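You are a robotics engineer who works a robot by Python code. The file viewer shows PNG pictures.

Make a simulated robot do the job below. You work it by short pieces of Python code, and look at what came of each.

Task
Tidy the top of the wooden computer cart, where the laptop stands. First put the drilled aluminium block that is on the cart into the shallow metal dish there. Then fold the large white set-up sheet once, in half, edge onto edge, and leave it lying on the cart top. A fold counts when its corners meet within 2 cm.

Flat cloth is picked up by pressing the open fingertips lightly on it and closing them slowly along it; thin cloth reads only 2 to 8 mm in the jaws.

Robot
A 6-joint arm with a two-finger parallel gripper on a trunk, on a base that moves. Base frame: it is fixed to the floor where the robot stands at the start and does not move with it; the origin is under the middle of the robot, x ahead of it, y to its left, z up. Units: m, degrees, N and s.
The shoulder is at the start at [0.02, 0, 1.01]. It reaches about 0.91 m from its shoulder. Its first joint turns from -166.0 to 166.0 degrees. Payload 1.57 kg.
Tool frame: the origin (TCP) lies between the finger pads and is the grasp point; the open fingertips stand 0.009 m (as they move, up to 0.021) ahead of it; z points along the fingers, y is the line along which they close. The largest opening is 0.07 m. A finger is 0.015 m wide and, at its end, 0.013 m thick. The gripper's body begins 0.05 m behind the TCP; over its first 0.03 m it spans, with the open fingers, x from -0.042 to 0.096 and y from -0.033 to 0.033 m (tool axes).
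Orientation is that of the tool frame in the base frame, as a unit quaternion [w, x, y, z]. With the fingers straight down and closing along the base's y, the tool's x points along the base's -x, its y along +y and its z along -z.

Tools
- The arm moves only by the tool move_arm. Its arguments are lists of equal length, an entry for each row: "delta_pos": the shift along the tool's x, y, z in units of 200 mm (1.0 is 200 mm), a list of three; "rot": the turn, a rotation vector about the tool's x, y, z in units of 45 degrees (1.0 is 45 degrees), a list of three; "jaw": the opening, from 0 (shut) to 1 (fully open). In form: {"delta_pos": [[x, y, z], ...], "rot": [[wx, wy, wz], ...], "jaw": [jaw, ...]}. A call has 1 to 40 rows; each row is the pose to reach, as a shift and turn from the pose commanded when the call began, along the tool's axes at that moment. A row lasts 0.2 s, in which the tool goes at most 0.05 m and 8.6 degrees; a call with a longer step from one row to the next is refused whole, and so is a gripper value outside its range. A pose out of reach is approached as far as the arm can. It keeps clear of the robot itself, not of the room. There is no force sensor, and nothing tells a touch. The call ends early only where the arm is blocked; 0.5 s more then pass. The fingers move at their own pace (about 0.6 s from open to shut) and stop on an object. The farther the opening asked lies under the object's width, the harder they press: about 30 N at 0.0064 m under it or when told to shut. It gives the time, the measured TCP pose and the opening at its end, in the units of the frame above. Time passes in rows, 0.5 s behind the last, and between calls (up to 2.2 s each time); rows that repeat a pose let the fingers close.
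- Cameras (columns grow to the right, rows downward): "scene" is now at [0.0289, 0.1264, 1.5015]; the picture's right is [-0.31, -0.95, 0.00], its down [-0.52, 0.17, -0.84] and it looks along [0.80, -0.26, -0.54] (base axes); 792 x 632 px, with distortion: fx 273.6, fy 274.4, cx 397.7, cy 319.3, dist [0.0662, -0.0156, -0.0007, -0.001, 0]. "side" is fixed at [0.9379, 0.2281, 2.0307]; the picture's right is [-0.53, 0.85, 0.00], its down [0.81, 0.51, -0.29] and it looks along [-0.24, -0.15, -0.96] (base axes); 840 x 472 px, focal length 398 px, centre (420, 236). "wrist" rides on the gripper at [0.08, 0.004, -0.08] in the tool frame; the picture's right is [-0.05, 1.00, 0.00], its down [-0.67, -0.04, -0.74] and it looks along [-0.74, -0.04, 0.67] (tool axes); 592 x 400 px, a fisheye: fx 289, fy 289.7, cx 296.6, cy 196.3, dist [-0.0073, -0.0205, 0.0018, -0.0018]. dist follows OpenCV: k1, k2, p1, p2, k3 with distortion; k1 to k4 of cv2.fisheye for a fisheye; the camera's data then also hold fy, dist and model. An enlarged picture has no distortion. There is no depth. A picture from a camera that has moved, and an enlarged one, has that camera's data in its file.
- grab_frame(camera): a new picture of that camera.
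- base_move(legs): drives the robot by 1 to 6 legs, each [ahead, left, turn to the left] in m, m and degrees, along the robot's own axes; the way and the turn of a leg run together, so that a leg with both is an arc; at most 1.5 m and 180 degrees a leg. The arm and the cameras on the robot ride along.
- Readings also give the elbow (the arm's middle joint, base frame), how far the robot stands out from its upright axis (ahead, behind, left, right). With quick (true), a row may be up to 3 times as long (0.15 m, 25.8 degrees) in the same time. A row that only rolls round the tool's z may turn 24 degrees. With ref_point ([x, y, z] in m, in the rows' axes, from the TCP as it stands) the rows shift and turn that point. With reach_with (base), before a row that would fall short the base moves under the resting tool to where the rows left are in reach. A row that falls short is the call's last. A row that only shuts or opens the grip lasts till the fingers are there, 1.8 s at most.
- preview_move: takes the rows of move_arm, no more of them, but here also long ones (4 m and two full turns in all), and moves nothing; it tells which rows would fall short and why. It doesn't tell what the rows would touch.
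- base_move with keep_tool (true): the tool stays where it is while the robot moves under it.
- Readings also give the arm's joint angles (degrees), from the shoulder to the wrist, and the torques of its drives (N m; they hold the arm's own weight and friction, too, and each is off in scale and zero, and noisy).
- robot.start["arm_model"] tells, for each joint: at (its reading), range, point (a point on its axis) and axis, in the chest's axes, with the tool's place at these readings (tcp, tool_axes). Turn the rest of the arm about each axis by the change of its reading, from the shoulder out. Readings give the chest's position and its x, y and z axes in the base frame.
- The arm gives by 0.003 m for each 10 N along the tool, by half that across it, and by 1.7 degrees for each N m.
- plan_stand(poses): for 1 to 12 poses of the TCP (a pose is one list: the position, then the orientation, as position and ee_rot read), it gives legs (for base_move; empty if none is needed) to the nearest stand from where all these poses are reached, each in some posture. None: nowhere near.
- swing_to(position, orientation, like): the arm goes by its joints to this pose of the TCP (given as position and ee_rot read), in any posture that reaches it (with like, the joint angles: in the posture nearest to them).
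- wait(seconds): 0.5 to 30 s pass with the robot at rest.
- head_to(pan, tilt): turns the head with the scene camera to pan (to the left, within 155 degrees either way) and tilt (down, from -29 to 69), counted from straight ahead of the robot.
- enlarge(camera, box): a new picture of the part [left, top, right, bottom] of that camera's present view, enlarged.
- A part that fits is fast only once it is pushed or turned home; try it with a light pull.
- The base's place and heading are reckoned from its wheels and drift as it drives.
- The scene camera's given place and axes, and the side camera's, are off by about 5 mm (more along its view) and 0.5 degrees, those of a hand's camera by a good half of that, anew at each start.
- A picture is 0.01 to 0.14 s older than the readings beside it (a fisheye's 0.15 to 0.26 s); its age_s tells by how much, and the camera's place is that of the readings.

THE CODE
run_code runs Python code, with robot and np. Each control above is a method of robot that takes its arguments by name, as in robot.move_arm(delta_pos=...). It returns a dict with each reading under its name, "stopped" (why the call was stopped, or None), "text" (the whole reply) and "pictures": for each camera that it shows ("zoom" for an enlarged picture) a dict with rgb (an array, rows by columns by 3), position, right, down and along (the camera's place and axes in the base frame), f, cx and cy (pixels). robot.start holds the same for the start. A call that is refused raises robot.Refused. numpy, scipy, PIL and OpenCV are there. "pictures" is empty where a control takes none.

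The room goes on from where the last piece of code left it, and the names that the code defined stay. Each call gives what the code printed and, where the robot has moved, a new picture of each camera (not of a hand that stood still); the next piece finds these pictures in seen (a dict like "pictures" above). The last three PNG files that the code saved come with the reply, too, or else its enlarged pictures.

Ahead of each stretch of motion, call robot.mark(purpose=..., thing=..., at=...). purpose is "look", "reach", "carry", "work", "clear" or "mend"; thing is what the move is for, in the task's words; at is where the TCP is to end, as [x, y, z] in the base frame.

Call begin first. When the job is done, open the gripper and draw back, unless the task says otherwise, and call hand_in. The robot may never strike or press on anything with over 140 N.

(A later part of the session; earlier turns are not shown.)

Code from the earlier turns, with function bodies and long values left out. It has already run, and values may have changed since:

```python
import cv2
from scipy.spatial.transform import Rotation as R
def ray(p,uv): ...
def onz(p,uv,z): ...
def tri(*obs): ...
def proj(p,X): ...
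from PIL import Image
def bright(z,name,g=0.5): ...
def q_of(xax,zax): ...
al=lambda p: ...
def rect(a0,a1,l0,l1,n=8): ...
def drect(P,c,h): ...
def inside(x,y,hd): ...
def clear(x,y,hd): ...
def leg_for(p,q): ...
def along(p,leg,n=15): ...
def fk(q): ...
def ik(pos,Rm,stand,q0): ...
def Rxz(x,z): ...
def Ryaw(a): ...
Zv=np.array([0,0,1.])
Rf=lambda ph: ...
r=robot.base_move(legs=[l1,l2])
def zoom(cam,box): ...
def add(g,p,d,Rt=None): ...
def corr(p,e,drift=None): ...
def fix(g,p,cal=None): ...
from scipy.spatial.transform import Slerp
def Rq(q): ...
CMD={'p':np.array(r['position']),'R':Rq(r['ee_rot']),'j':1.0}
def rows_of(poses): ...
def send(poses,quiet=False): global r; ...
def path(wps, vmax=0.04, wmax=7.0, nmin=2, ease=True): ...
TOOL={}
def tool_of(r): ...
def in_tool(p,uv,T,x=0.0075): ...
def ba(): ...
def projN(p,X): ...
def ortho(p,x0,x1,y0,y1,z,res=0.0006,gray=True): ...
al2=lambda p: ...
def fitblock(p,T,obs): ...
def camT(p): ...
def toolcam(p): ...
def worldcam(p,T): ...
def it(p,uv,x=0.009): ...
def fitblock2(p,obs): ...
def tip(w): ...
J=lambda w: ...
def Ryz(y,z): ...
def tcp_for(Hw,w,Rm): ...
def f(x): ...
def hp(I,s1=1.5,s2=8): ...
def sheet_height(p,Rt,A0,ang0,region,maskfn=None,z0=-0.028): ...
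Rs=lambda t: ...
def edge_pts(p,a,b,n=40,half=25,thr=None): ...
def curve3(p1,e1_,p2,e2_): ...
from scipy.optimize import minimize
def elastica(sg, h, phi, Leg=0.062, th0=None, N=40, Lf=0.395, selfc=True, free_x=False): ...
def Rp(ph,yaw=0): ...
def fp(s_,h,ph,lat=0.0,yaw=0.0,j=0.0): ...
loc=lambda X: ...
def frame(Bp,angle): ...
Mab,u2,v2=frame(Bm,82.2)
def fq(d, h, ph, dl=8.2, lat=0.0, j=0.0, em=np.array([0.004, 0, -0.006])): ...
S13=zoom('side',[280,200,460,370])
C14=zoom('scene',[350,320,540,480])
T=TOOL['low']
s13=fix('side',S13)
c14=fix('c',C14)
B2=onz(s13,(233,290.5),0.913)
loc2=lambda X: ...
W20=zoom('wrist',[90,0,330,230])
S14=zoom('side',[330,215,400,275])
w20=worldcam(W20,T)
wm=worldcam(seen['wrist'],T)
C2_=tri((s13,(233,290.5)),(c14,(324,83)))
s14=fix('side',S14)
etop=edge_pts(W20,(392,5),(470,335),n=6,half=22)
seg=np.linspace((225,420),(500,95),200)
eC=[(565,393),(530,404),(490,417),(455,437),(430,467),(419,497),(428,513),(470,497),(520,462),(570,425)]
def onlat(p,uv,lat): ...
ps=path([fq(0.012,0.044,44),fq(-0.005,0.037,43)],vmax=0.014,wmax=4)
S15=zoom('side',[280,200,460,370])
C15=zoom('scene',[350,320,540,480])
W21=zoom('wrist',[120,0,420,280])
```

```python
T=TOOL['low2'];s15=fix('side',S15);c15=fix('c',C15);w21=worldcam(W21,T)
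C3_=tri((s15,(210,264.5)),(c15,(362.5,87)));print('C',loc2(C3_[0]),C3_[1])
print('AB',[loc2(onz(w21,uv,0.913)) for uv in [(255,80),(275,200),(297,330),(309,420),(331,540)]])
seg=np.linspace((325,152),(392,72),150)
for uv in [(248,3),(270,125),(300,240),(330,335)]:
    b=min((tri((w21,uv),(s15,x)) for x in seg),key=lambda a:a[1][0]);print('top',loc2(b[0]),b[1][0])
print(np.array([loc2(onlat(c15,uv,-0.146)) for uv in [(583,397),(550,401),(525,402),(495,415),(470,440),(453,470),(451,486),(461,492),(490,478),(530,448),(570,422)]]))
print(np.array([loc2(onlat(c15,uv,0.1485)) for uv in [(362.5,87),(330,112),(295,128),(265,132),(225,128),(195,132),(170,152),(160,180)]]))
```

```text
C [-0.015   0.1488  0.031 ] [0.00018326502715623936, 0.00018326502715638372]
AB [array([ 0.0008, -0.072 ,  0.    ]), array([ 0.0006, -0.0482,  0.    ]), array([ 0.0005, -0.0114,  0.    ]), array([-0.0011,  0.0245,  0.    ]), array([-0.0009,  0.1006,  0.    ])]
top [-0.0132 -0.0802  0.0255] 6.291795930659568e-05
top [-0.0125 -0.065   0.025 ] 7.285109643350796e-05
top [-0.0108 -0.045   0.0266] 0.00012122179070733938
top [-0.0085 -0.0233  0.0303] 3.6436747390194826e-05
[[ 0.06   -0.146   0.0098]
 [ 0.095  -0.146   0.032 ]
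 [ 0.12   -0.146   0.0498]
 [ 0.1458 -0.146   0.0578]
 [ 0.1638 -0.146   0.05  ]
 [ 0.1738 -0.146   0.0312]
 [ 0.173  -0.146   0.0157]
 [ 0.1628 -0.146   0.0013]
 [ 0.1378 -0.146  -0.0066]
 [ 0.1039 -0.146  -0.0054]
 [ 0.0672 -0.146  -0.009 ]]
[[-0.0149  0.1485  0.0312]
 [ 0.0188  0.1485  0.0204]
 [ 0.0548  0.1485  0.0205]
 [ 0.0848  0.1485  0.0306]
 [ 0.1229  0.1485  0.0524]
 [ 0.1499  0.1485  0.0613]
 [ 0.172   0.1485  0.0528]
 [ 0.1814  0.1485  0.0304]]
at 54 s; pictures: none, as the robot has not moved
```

```python
def fr(d,h,ph,w,dl=8.2):
    return fq(d,h,ph,dl=dl,j=J(w),em=np.array([0.004,-w/2,tip(w)-0.027]))
ps=[fr(-0.004,0.038,43,0.011),fr(-0.002,0.038,42,0.024),fr(-0.001,0.038,39,0.037),fr(0,0.038,34,0.049),fr(0,0.038,28,0.058,7),fr(0,0.038,22,0.058,6),fr(-0.001,0.039,16,0.058,5)]
print(robot.preview_move(**rows_of(ps))['text'])
robot.mark(purpose='clear',thing='set-up sheet',at=ps[-1][0].tolist())
send(ps)
TOOL['rel']=tool_of(r)
S16=zoom('side',[280,200,460,370]);C16=zoom('scene',[350,320,540,480]);W22=zoom('wrist',[100,0,400,280])
```

```text
every row is in reach
t 56.1 pos [0.8592, -0.0756, 0.9468] err mm [-0.1 -0.8 -0.5] rot err [-0.08  0.04  0.04] open 0.0585 stopped None tq [-0.28, -19.47, 0.75, -12.09, 0.03, 0.71, 0.05]
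at 56 s; pictures: scene, wrist, side, 126_zoom.png, 127_zoom.png, 128_zoom.png
```

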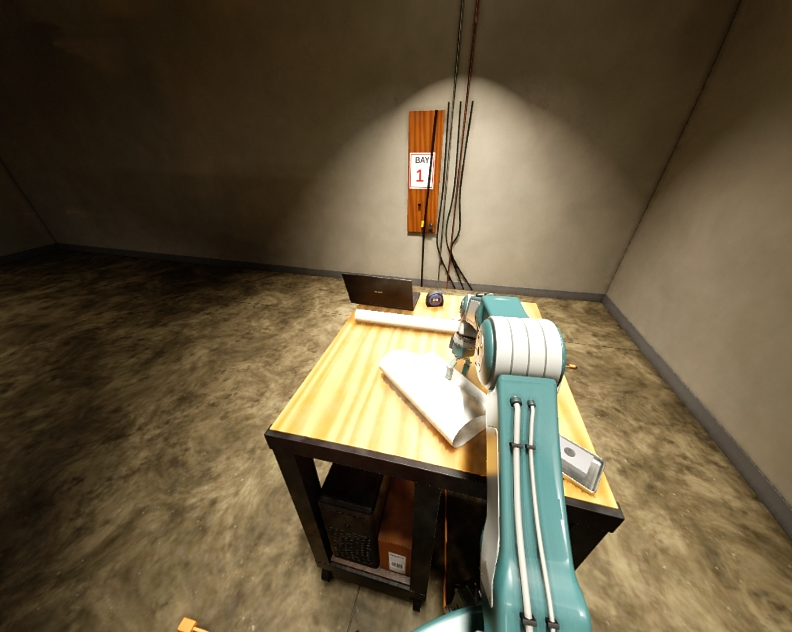

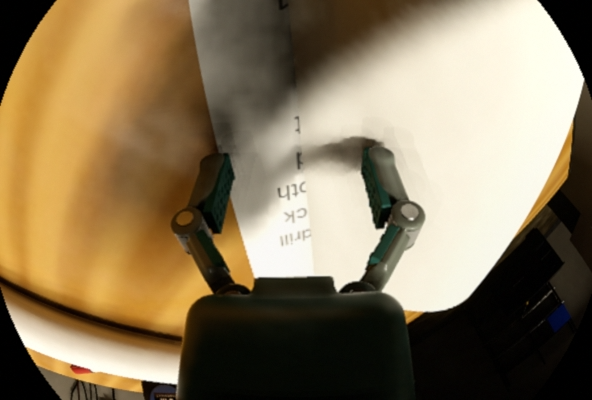

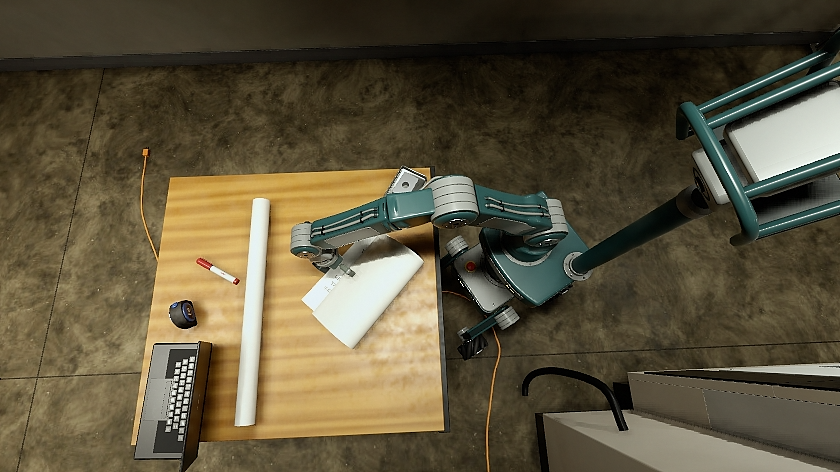

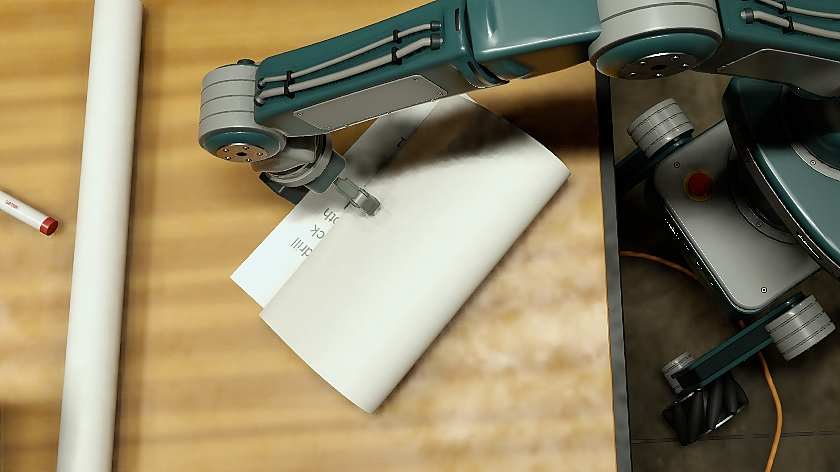

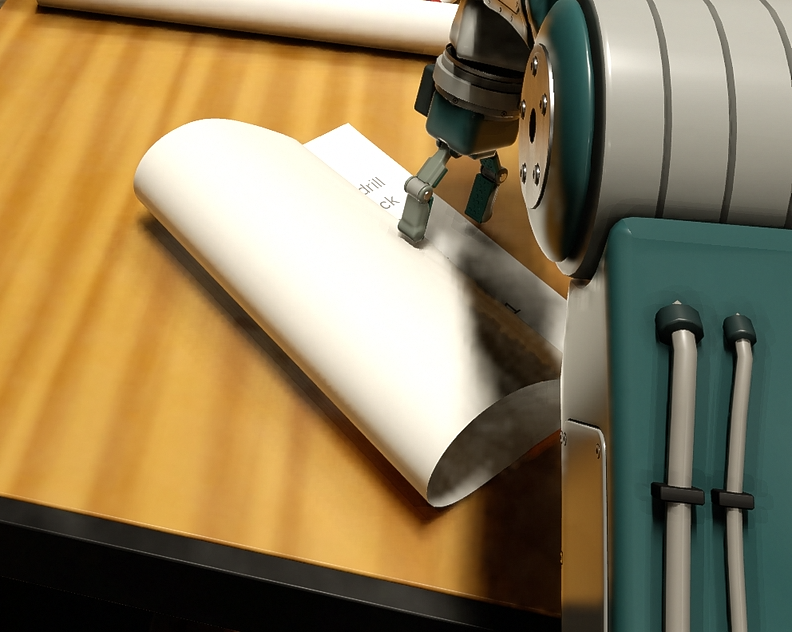

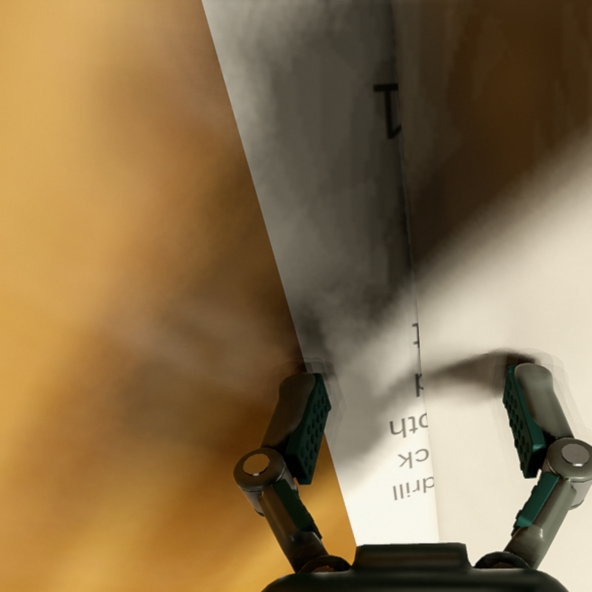

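```python
T=TOOL['rel'];s16=fix('side',S16);c16=fix('c',C16);w22=worldcam(W22,T)
print('B',loc2(onz(s16,(230,277.5),0.913)),'C',loc2(onz(s16,(259,315),0.914)))
print('top edge',[loc2(onz(w22,uv,0.915)) for uv in [(399,100),(413,280),(427,420),(438,540)]])
print('AB',[loc2(onz(w22,uv,0.913)) for uv in [(203,0),(290,315),(355,540)]])
prof=np.array([loc2(onlat(c16,uv,-0.143)) for uv in [(560,379),(535,384),(500,400),(470,423),(445,453),(429,480),(428,497),(438,506),(465,497),(510,467),(558,430)]]);print(prof)
prof2=np.array([loc2(onlat(c16,uv,0.1485)) for uv in [(303,143),(270,129),(235,120),(205,119),(175,131),(150,152),(135,180)]]);print(prof2)
for uv in [(259,315),(290,348),(320,378),(350,402),(371,413)]: print(loc2(onlat(s16,uv,0.1485)))
print('upper tip',loc2(T[0]+T[1]@np.array([0,0.0293,tip(0.0585)])),loc2(T[0]+T[1]@np.array([0,0.042,tip(0.0585)])),'lower tip',loc2(T[0]+T[1]@np.array([0,-0.0293,tip(0.0585)])))
def free_edge(d,Leg,N=60,th0=None,pins=(),L=0.42):
    # chain from the lower edge (d=0,z=0) round to the top edge held at (d,0), free to turn
    ds=L/N;B=Leg**3;kc=1e4
    def EG(th):
        c,s_=np.cos(th),np.sin(th);x=ds*np.cumsum(c);z=ds*np.cumsum(s_)
        dd=np.diff(th);E=0.5*B/ds*(dd*dd).sum();g=B/ds*(np.r_[0,dd]-np.r_[dd,0])
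        m=np.full(N,ds);m[-1]*=0.5;fz=m.copy();fx=np.zeros(N);E+=(m*z).sum()
        pen=np.minimum(z,0);E+=0.5*kc*ds*(pen**2).sum();fz+=kc*ds*pen
        Fx_=0
        if d is not None: E+=0.5*200*(x[-1]-d)**2;Fx_=200*(x[-1]-d);fx[-1]+=Fx_
        pf=[]
        for i,px,pz in pins:
            a=b=0
            if px is not None: E+=0.5*300*(x[i]-px)**2;a=300*(x[i]-px);fx[i]+=a
            if pz is not None: E+=0.5*300*(z[i]-pz)**2;b=300*(z[i]-pz);fz[i]+=b
            pf.append((a,b))
        g+=ds*(-s_*np.cumsum(fx[::-1])[::-1]+c*np.cumsum(fz[::-1])[::-1])
        EG.o=dict(x=x,z=z,Fx=Fx_,Ntop=-(kc*ds*pen[int(0.7*N):]).sum(),E=E,pf=pf,kmax=np.abs(dd).max()/ds)
        return E*1e3,g*1e3
    if th0 is None: th0=np.radians(np.interp(np.arange(N)/N,[0,0.33,0.62,0.75,1],[0,0,180,210,200]))
    m=minimize(EG,th0,jac=True,method='L-BFGS-B',options=dict(maxiter=5000,ftol=1e-14,gtol=1e-9));EG(m.x);return m.x,EG.o
for Leg in (0.05,0.055,0.06,0.065,0.07):
    for d in (0.09,0.045,0.02,0,-0.02):
        th,o=free_edge(d,Leg);print(Leg,d,'height %.3f xmax %.3f Fx %.4f N %.4f ratio %.2f endslope %.0f'%(o['z'].max(),o['x'].max(),o['Fx'],o['Ntop'],o['Fx']/max(o['Ntop'],1e-6),np.degrees(th[-1])-180))
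```

```text
B [-0.0003  0.1481  0.    ] C [0.0485 0.1557 0.001 ]
top edge [array([ 0.0385, -0.0693,  0.002 ]), array([ 0.0395, -0.026 ,  0.002 ]), array([0.0421, 0.0337, 0.002 ]), array([0.0457, 0.1297, 0.002 ])]
AB [array([ 0.0007, -0.0866,  0.    ]), array([-0.0002, -0.0206,  0.    ]), array([-0.0007,  0.1098,  0.    ])]
[[ 0.0855 -0.143   0.0416]
 [ 0.1099 -0.143   0.0547]
 [ 0.14   -0.143   0.0629]
 [ 0.1629 -0.143   0.0603]
 [ 0.1799 -0.143   0.0475]
 [ 0.1896 -0.143   0.0313]
 [ 0.188  -0.143   0.0142]
 [ 0.1778 -0.143  -0.0034]
 [ 0.1542 -0.143  -0.0152]
 [ 0.1157 -0.143  -0.0183]
 [ 0.0734 -0.143  -0.0157]]
[[0.0461 0.1485 0.0007]
 [0.0804 0.1485 0.0314]
 [0.1141 0.1485 0.0559]
 [0.1413 0.1485 0.0694]
 [0.1676 0.1485 0.0704]
 [0.1893 0.1485 0.0611]
 [0.2028 0.1485 0.0412]]
[0.0673 0.1485 0.072 ]
[0.1167 0.1485 0.1001]
[0.1581 0.1485 0.1143]
[0.1891 0.1485 0.0927]
[0.2029 0.1485 0.0395]
upper tip [0.0617 0.0017 0.0285] [0.0739 0.0017 0.0319] lower tip [0.0054 0.0017 0.0124]
0.05 0.09 height 0.046 xmax 0.238 Fx 0.0038 N 0.0374 ratio 0.10 endslope 13
0.05 0.045 height 0.045 xmax 0.215 Fx -0.0002 N 0.0556 ratio -0.00 endslope -0
0.05 0.02 height 0.045 xmax 0.203 Fx 0.0001 N 0.0680 ratio 0.00 endslope -1
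0.05 0 height 0.045 xmax 0.193 Fx -0.0003 N 0.0781 ratio -0.00 endslope -0
0.05 -0.02 height 0.044 xmax 0.183 Fx 0.0005 N 0.0879 ratio 0.01 endslope -0
0.055 0.09 height 0.051 xmax 0.235 Fx 0.0061 N 0.0291 ratio 0.21 endslope 24
0.055 0.045 height 0.050 xmax 0.214 Fx 0.0032 N 0.0451 ratio 0.07 endslope 8
0.055 0.02 height 0.049 xmax 0.201 Fx 0.0004 N 0.0551 ratio 0.01 endslope 1
0.055 0 height 0.049 xmax 0.191 Fx 0.0000 N 0.0648 ratio 0.00 endslope -0
0.055 -0.02 height 0.049 xmax 0.181 Fx -0.0002 N 0.0748 ratio -0.00 endslope -1
0.06 0.09 height 0.056 xmax 0.232 Fx 0.0058 N 0.0199 ratio 0.29 endslope 32
0.06 0.045 height 0.056 xmax 0.211 Fx 0.0062 N 0.0373 ratio 0.17 endslope 19
0.06 0.02 height 0.055 xmax 0.199 Fx 0.0040 N 0.0462 ratio 0.09 endslope 11
0.06 0 height 0.054 xmax 0.190 Fx 0.0020 N 0.0532 ratio 0.04 endslope 5
0.06 -0.02 height 0.054 xmax 0.180 Fx 0.0001 N 0.0618 ratio 0.00 endslope 1
0.065 0.09 height 0.060 xmax 0.230 Fx 0.0032 N 0.0096 ratio 0.33 endslope 38
0.065 0.045 height 0.061 xmax 0.208 Fx 0.0068 N 0.0288 ratio 0.24 endslope 28
0.065 0.02 height 0.061 xmax 0.197 Fx 0.0067 N 0.0383 ratio 0.17 endslope 21
0.065 0 height 0.060 xmax 0.187 Fx 0.0057 N 0.0454 ratio 0.12 endslope 15
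0.065 -0.02 height 0.059 xmax 0.178 Fx 0.0042 N 0.0522 ratio 0.08 endslope 9
0.07 0.09 height 0.071 xmax 0.234 Fx 0.0222 N -0.0000 ratio 22223.69 endslope 21
0.07 0.045 height 0.066 xmax 0.206 Fx 0.0056 N 0.0192 ratio 0.29 endslope 34
0.07 0.02 height 0.066 xmax 0.194 Fx 0.0072 N 0.0294 ratio 0.25 endslope 28
0.07 0 height 0.066 xmax 0.185 Fx 0.0074 N 0.0372 ratio 0.20 endslope 24
0.07 -0.02 height 0.065 xmax 0.175 Fx 0.0071 N 0.0444 ratio 0.16 endslope 19
at 56 s; pictures: none, as the robot has not moved
```

```python
Leg=0.071;N=84
th,o=free_edge(0.043,Leg,N=N,th0=np.radians(np.interp(np.arange(N)/N,[0,0.3,0.62,0.8,1],[0,0,160,210,215])))
print('height',o['z'].max(),'xmax',o['x'].max(),o['Fx']/o['Ntop'])
sig=0.42-(np.arange(N)+1)*0.005
for sg_ in (0.04,0.08,0.11,0.125,0.14,0.155,0.17):
    i=np.argmin(abs(sig-sg_));print(sg_,o['x'][i].round(4),o['z'][i].round(4),round(np.degrees(th[i])-180))
shapes=[o]
for sg_ in (0.135,):
    i=int(np.argmin(abs(sig-sg_)));x0,z0=o['x'][i],o['z'][i];t_=th.copy()
    for t in (0.1,0.25,0.4,0.55,0.7,0.85,0.95):
        px=x0+(sg_-x0)*min(1,t/0.8);pz=z0*(1-t)
        t_,o2=free_edge(None,Leg,N=N,th0=t_,pins=[(i,px,pz)]);a,b=o2['pf'][0]
        print(sg_,t,'finger %.3f %.3f'%(px,pz),'edge d %.3f z %.3f'%(o2['x'][-1],o2['z'][-1]),'Fx/Fz %.2f Fz %.3f'%(a/b,b),'slope %.0f'%(np.degrees(t_[i])-180),'loop top %.3f xmax %.3f kmax %.0f'%(o2['z'][:i].max(),o2['x'].max(),o2['kmax']));shapes.append(o2)
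im=np.full((400,1000,3),255,np.uint8)
for k,o2 in enumerate(shapes): cv2.polylines(im,[np.c_[60+o2['x']*4000,360-o2['z']*4000].astype(np.int32)],False,(30*k,0,255-30*k),1,cv2.LINE_AA)
for p in prof2: cv2.circle(im,(int(60+p[0]*4000),int(360-p[2]*4000)),4,(0,160,0),-1)
Image.fromarray(im).save('a.png')
```

```text
height 0.06653085815769115 xmax 0.2039875358232457 0.3011673027441251
0.04 0.0757 0.0227 36
0.08 0.1085 0.0456 32
0.11 0.1348 0.0599 21
0.125 0.1491 0.0646 12
0.14 0.1639 0.0665 -2
0.155 0.1787 0.0645 -20
0.17 0.192 0.0577 -43
0.135 0.1 finger 0.156 0.060 edge d 0.036 z -0.001 Fx/Fz 0.04 Fz 0.054 slope 8 loop top 0.061 xmax 0.204 kmax 37
0.135 0.25 finger 0.151 0.050 edge d 0.027 z -0.001 Fx/Fz -0.10 Fz 0.122 slope 16 loop top 0.054 xmax 0.203 kmax 42
0.135 0.4 finger 0.147 0.040 edge d 0.019 z -0.001 Fx/Fz -0.20 Fz 0.182 slope 24 loop top 0.048 xmax 0.202 kmax 47
0.135 0.55 finger 0.142 0.030 edge d 0.013 z -0.000 Fx/Fz -0.27 Fz 0.241 slope 31 loop top 0.044 xmax 0.200 kmax 51
0.135 0.7 finger 0.138 0.020 edge d 0.007 z -0.000 Fx/Fz -0.30 Fz 0.326 slope 35 loop top 0.040 xmax 0.198 kmax 55
0.135 0.85 finger 0.135 0.010 edge d 0.002 z -0.000 Fx/Fz -0.30 Fz 0.469 slope 36 loop top 0.037 xmax 0.196 kmax 60
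0.135 0.95 finger 0.135 0.003 edge d 0.000 z -0.000 Fx/Fz -0.26 Fz 0.677 slope 33 loop top 0.034 xmax 0.195 kmax 65
at 56 s; pictures: a.png
```

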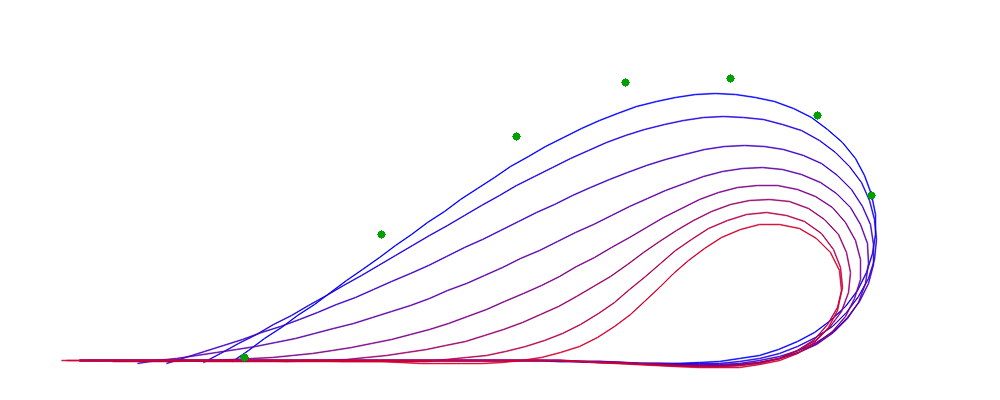

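```python
g0=robot.grab_frame(camera='side')['pictures']['side']
S16b=zoom('side',[280,200,460,370]);print('change since last picture',np.abs(S16b['rgb'].astype(int)-S16['rgb']).mean(), np.abs(S16b['rgb'].astype(int)-S16['rgb'])[300:330,245:275].mean())
def fo(d,h,ph,w,lat=0.0,side=-1):
    # the outer corner of one fingertip goes to (d,h,lat)
    Rm=Rxz(-v2,-Zv*np.cos(np.radians(ph))+u2*np.sin(np.radians(ph)))
    return (Mab+d*u2+h*Zv+lat*v2-Rm@np.array([0,side*(w/2+0.012),tip(w)]),Rm,J(w))
a=fo(0.02,0.055,18,0.02,0.002)
ps=path([(a[0],a[1],0.0),fo(0.085,0.083,20,0,0.004),fo(0.122,0.077,20,0,0.004),fo(0.126,0.064,20,0,0.004)],vmax=0.028)
ps+=[fo(0.126+(0.104-0.126)*min(1,t/0.85),0.062-0.054*t,20,0,0.004-0.004*t) for t in (0.12,0.28,0.45,0.62,0.78,0.91,1.0)]
print(len(ps),robot.preview_move(**rows_of(ps))['text'],[round(x[2],2) for x in ps])
robot.mark(purpose='work',thing='press the fold of the set-up sheet',at=ps[-1][0].tolist())
send(ps)
TOOL['p1']=tool_of(r)
S17=zoom('side',[280,200,460,370]);C17=zoom('scene',[350,320,540,480]);W23=zoom('wrist',[20,0,400,330])
```

```text
change since last picture 0.7931858689803605 0.802962962962963
15 every row is in reach [0.62, 0.25, 0.0, 0.0, 0.0, 0.0, 0.0, 0.0, 0.0, 0.0, 0.0, 0.0, 0.0, 0.0, 0.0]
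t 59.4 pos [0.868, 0.0032, 0.9442] err mm [1.  0.5 0.2] rot err [0.12 0.31 0.05] open 0.0 stopped None tq [-0.45, -17.69, 1.02, -11.2, 0.36, 0.68, 0.05]
at 59 s; pictures: scene, wrist, side, 134_zoom.png, 135_zoom.png, 136_zoom.png
```

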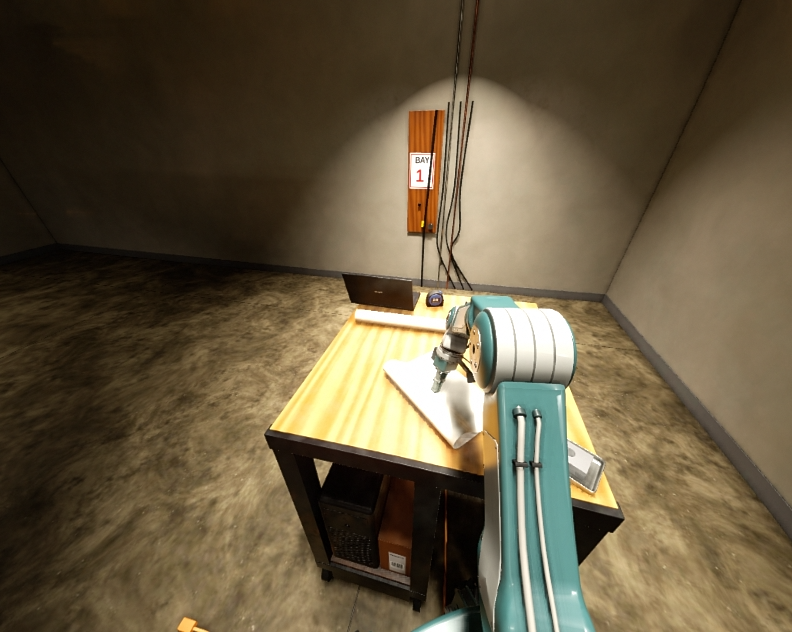

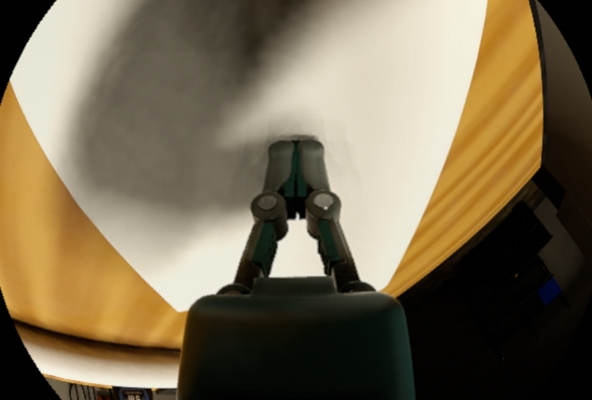

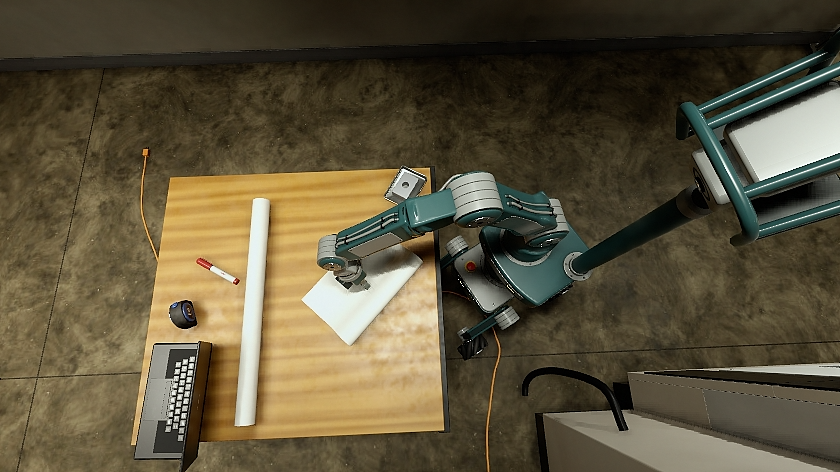

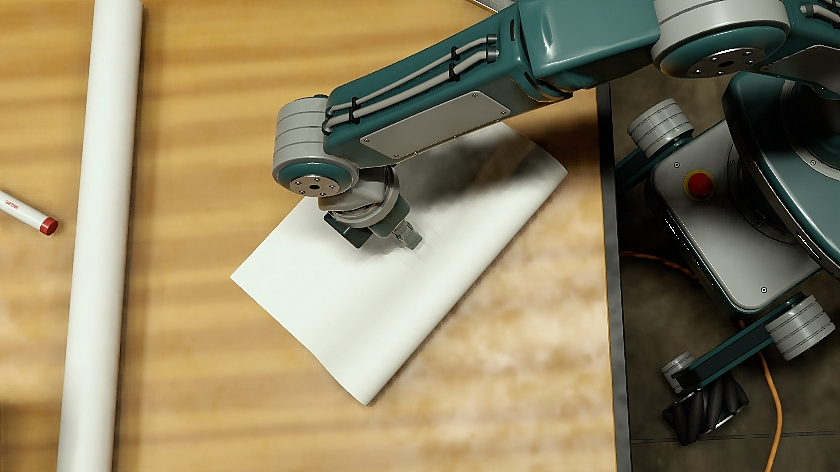

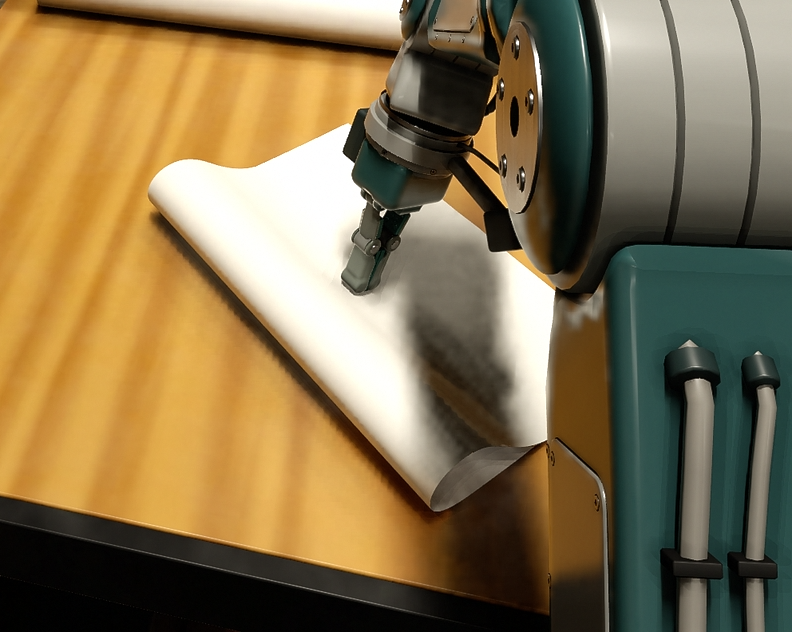

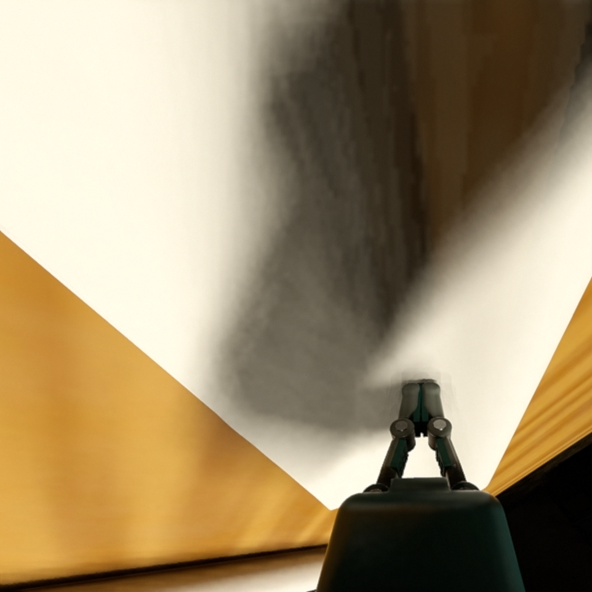

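```python
T=TOOL['p1'];w23=worldcam(W23,T)
print([loc2(onz(w23,uv,0.915)) for uv in [(0,231),(120,335),(240,434),(332,510)]])
S18=zoom('side',[292,285,332,320]);C18=zoom('scene',[440,395,495,455]);W24=zoom('wrist',[100,220,220,330])
c17=fix('c',C17)
print(np.array([loc2(onlat(c17,uv,-0.1485)) for uv in [(545,441),(515,447),(490,446),(470,453),(447,475),(433,495),(431,507),(439,512),(470,494),(510,465)]]))
```

```text
[array([ 0.0036, -0.0849,  0.002 ]), array([ 0.0028, -0.0569,  0.002 ]), array([0.0033, 0.0031, 0.002 ]), array([0.0044, 0.1416, 0.002 ])]
[[ 0.0943 -0.1485 -0.0037]
 [ 0.1241 -0.1485  0.0143]
 [ 0.1486 -0.1485  0.0349]
 [ 0.1656 -0.1485  0.0423]
 [ 0.1822 -0.1485  0.0362]
 [ 0.1912 -0.1485  0.0257]
 [ 0.1911 -0.1485  0.0145]
 [ 0.1833 -0.1485  0.0028]
 [ 0.158  -0.1485 -0.0021]
 [ 0.125  -0.1485 -0.0021]]
at 59 s; pictures: 138_zoom.png, 139_zoom.png, 140_zoom.png
```

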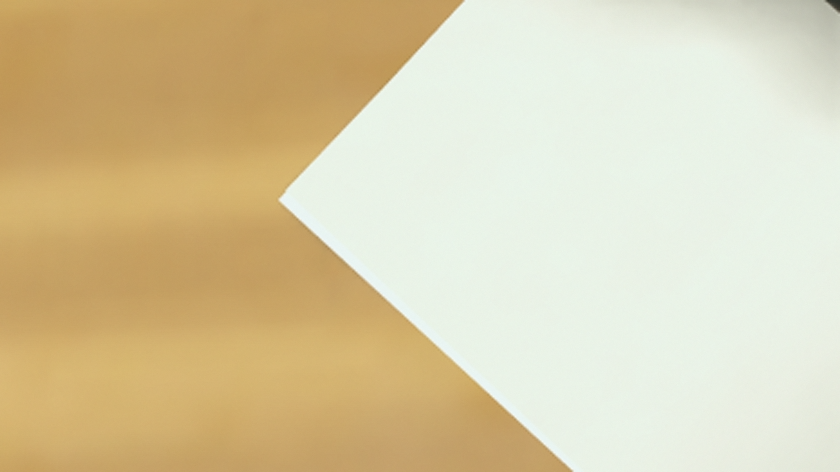

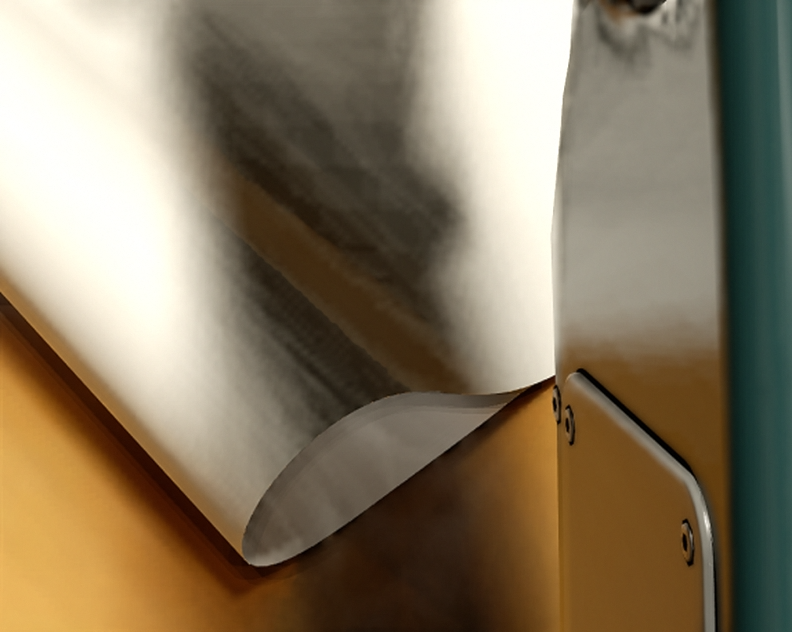

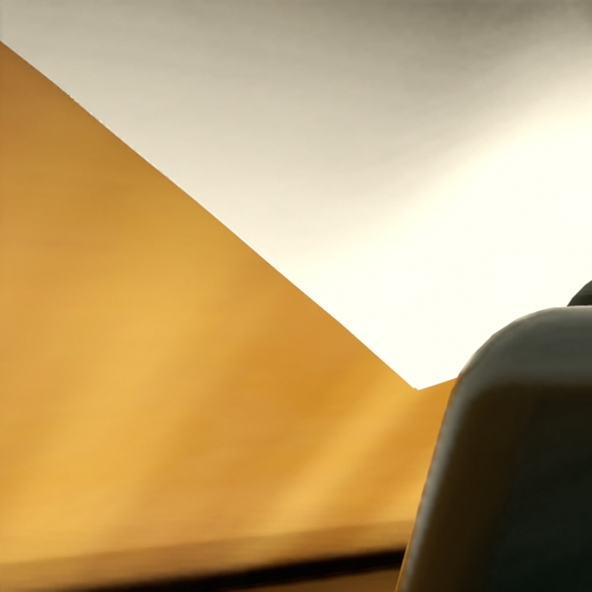

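```python
dp=0.104
ps=[fo(dp,0.003,20,0),fo(dp,-0.001,20,0)]
ws=np.linspace(0.0046,0.069,15)
for k,w in enumerate(ws):
    t=(k+1)/15;p1,R1,_=fo(dp,-0.001-0.0007*t,20-9*t,w)
    ps.append((p1,R1,J(min(0.0694,w+0.0014))))
for ph,h in ((7.5,-0.0017),(4,-0.0017),(1,-0.002),(-1,-0.003)):
    p1,R1,_=fo(dp,h,ph,0.0694);ps.append((p1,R1,ps[-1][2]))
print(robot.preview_move(**rows_of(ps))['text'])
robot.mark(purpose='work',thing='crease the fold of the set-up sheet',at=ps[-1][0].tolist())
send(ps)
TOOL['p2']=tool_of(r)
S19=zoom('side',[280,200,460,370]);C19=zoom('scene',[350,320,540,480]);W25=zoom('wrist',[250,0,500,300])
```

```text
every row is in reach
t 63.9 pos [0.8745, 0.046, 0.9234] err mm [1.8 1.2 5.2] rot err [ 0.63 -0.34  0.12] open 0.0708 stopped None tq [1.42, -8.52, 0.61, -6.95, -1.17, -0.48, 0.02]
at 64 s; pictures: scene, wrist, side, 143_zoom.png, 144_zoom.png, 145_zoom.png
```

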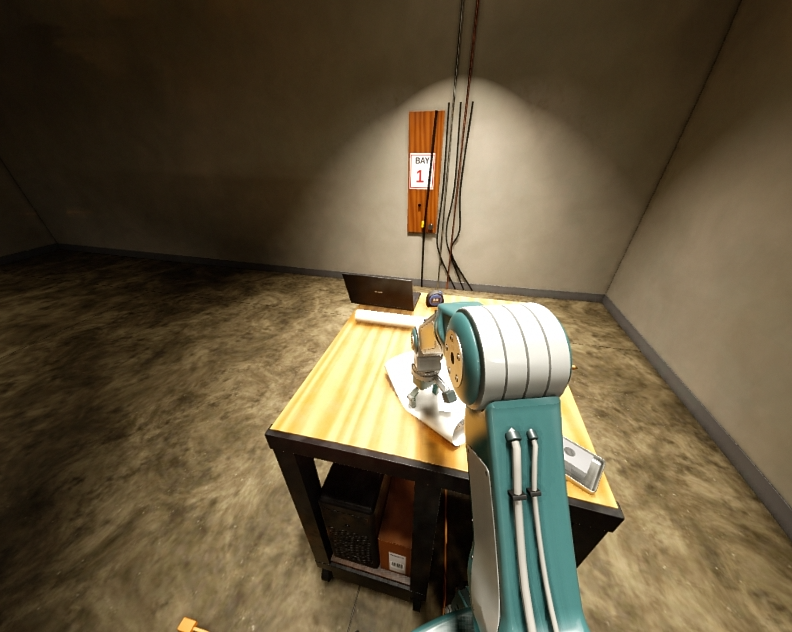

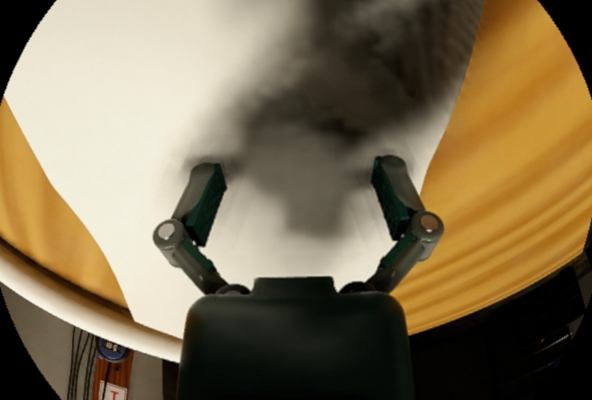

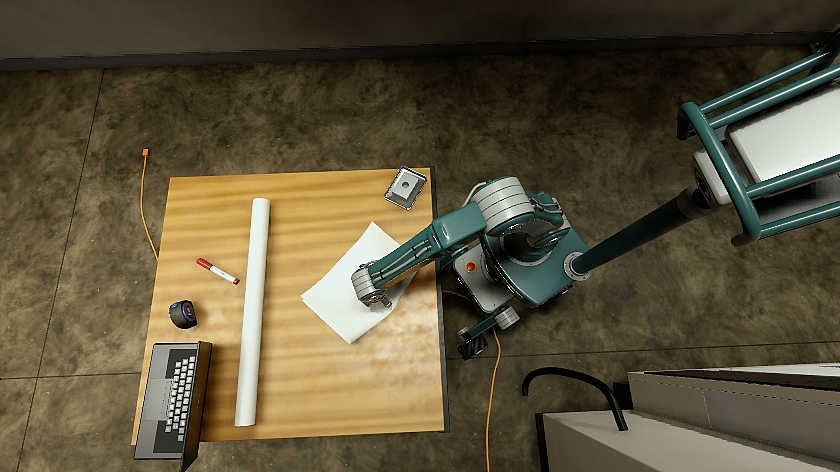

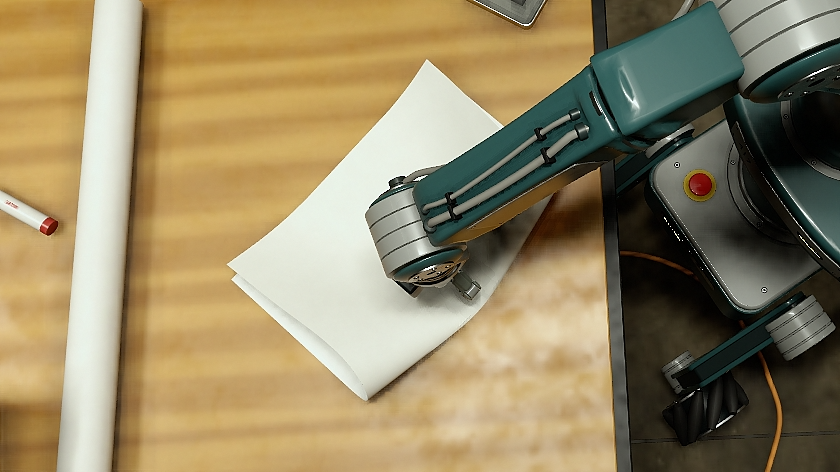

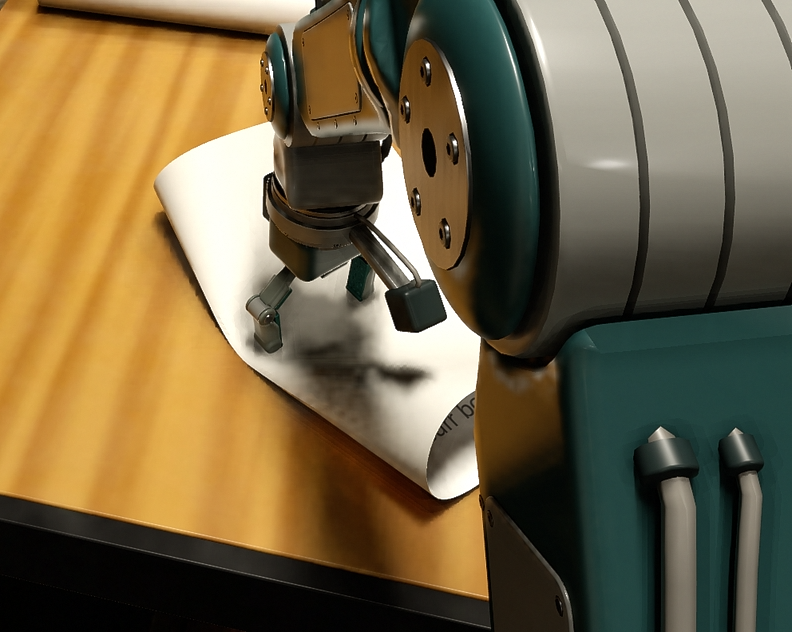

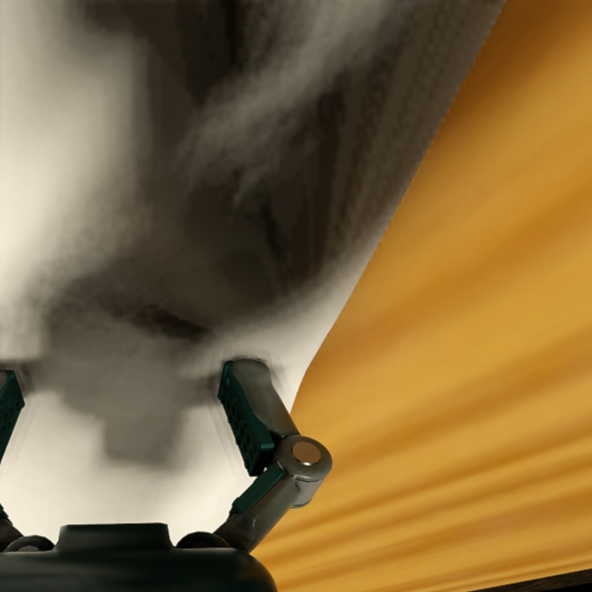

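```python
ps=[(*fo(dp,h,ph,0.0694)[:2],CMD['j']) for ph,h in ((3,-0.0015),(9,-0.001),(16,-0.001),(22,-0.001),(25,-0.001))]
robot.mark(purpose='work',thing='crease the fold of the set-up sheet',at=ps[-1][0].tolist())
send(ps)
TOOL['p3']=tool_of(r)
S20=zoom('side',[280,200,460,370]);C20=zoom('scene',[350,320,540,480]);W26=zoom('wrist',[250,0,500,300])
```

```text
t 65.5 pos [0.8736, 0.0371, 0.9393] err mm [ 2.   0.6 -0.6] rot err [-0.2   0.2   0.08] open 0.0698 stopped None tq [0.55, -16.42, 0.6, -10.61, 0.46, 0.76, -0.06]
at 66 s; pictures: scene, wrist, side, 148_zoom.png, 149_zoom.png, 150_zoom.png
```

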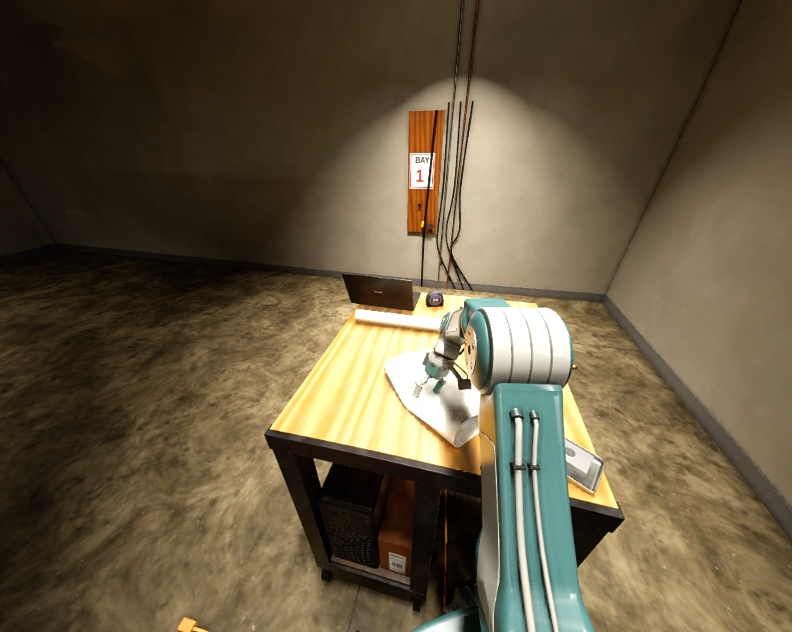

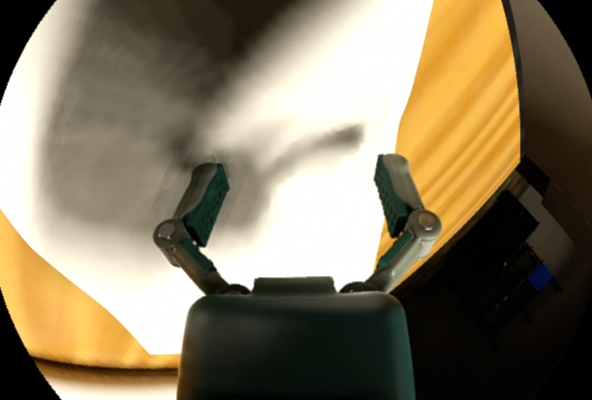

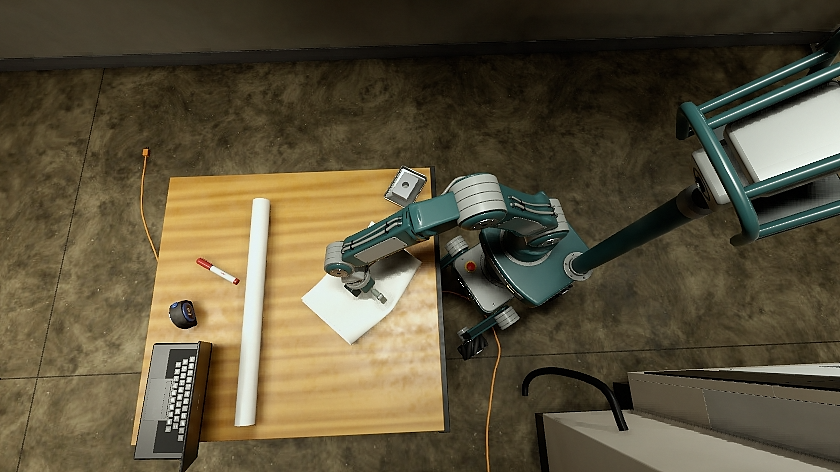

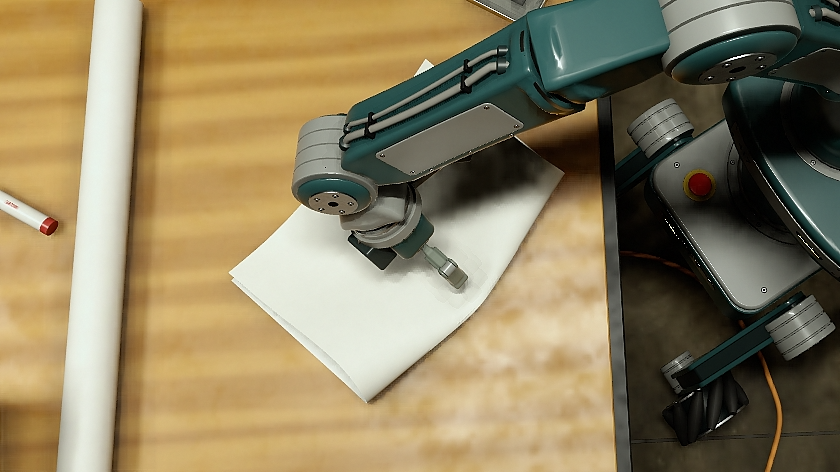

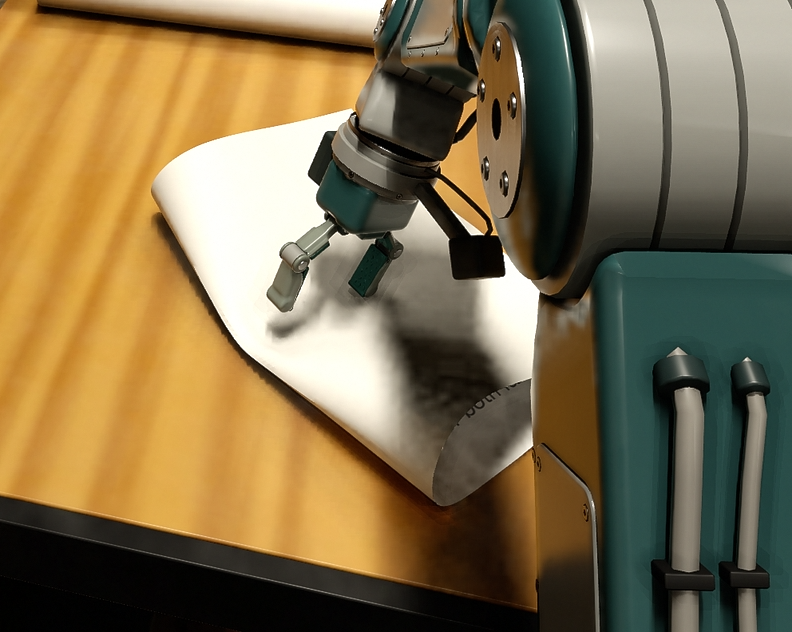

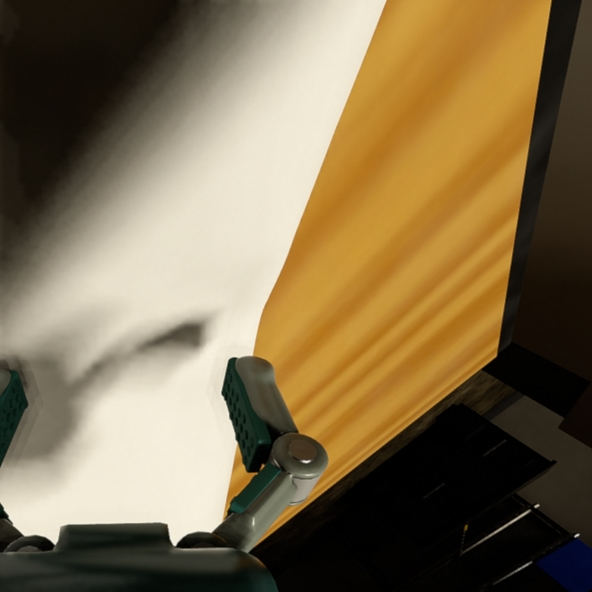

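```python
T=TOOL['p3'];w26=worldcam(W26,T);s20=fix('side',S20);c20=fix('c',C20)
print('fold outline',[loc2(onz(w26,uv,0.917)) for uv in [(283,270),(262,318)]],[loc2(onz(s20,uv,0.917)) for uv in [(485,299),(472,315)]],[loc2(onz(c20,uv,0.917)) for uv in [(238,345),(250,357)]])
Rc_=Rxz(u2,-Zv)
def fc(d,h,lat,w=0.0694,Rm=None):
    Rm=Rc_ if Rm is None else Rm
    return (Mab+d*u2+h*Zv+lat*v2-Rm@np.array([0,0,tip(w)]),Rm,CMD['j'])
sl=Slerp([0,1],R.from_matrix([CMD['R'],Rc_]));Rs=lambda t:sl(t).as_matrix()
ps=path([fc(0.152,0.05,0,Rm=Rs(0.1)),fc(0.175,0.062,0,Rm=Rs(0.55)),fc(0.19,0.042,0)],vmax=0.02,wmax=8)
print(len(ps),robot.preview_move(**rows_of(ps))['text'])
robot.mark(purpose='work',thing='crease the fold of the set-up sheet',at=fc(0.196,0,0)[0].tolist())
send(ps)
TOOL['h1']=tool_of(r)
S21=zoom('side',[280,200,460,370]);C21=zoom('scene',[350,320,540,480]);W27=zoom('wrist',[80,20,510,300])
```

```text
fold outline [array([ 0.2225, -0.01  ,  0.004 ]), array([0.2184, 0.0096, 0.004 ])] [array([ 0.2102, -0.0017,  0.004 ]), array([0.2108, 0.0185, 0.004 ])] [array([0.2095, 0.0104, 0.004 ]), array([ 0.2087, -0.0018,  0.004 ])]
14 every row is in reach
t 69.3 pos [0.8785, 0.0825, 0.9628] err mm [ 0.4 -1.1 -1.2] rot err [-0.08  0.09  0.18] open 0.0699 stopped None tq [-0.03, -14.09, 0.46, -12.26, 0.06, 0.2, -0.06]
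at 69 s; pictures: scene, wrist, side, 154_zoom.png, 155_zoom.png, 156_zoom.png
```

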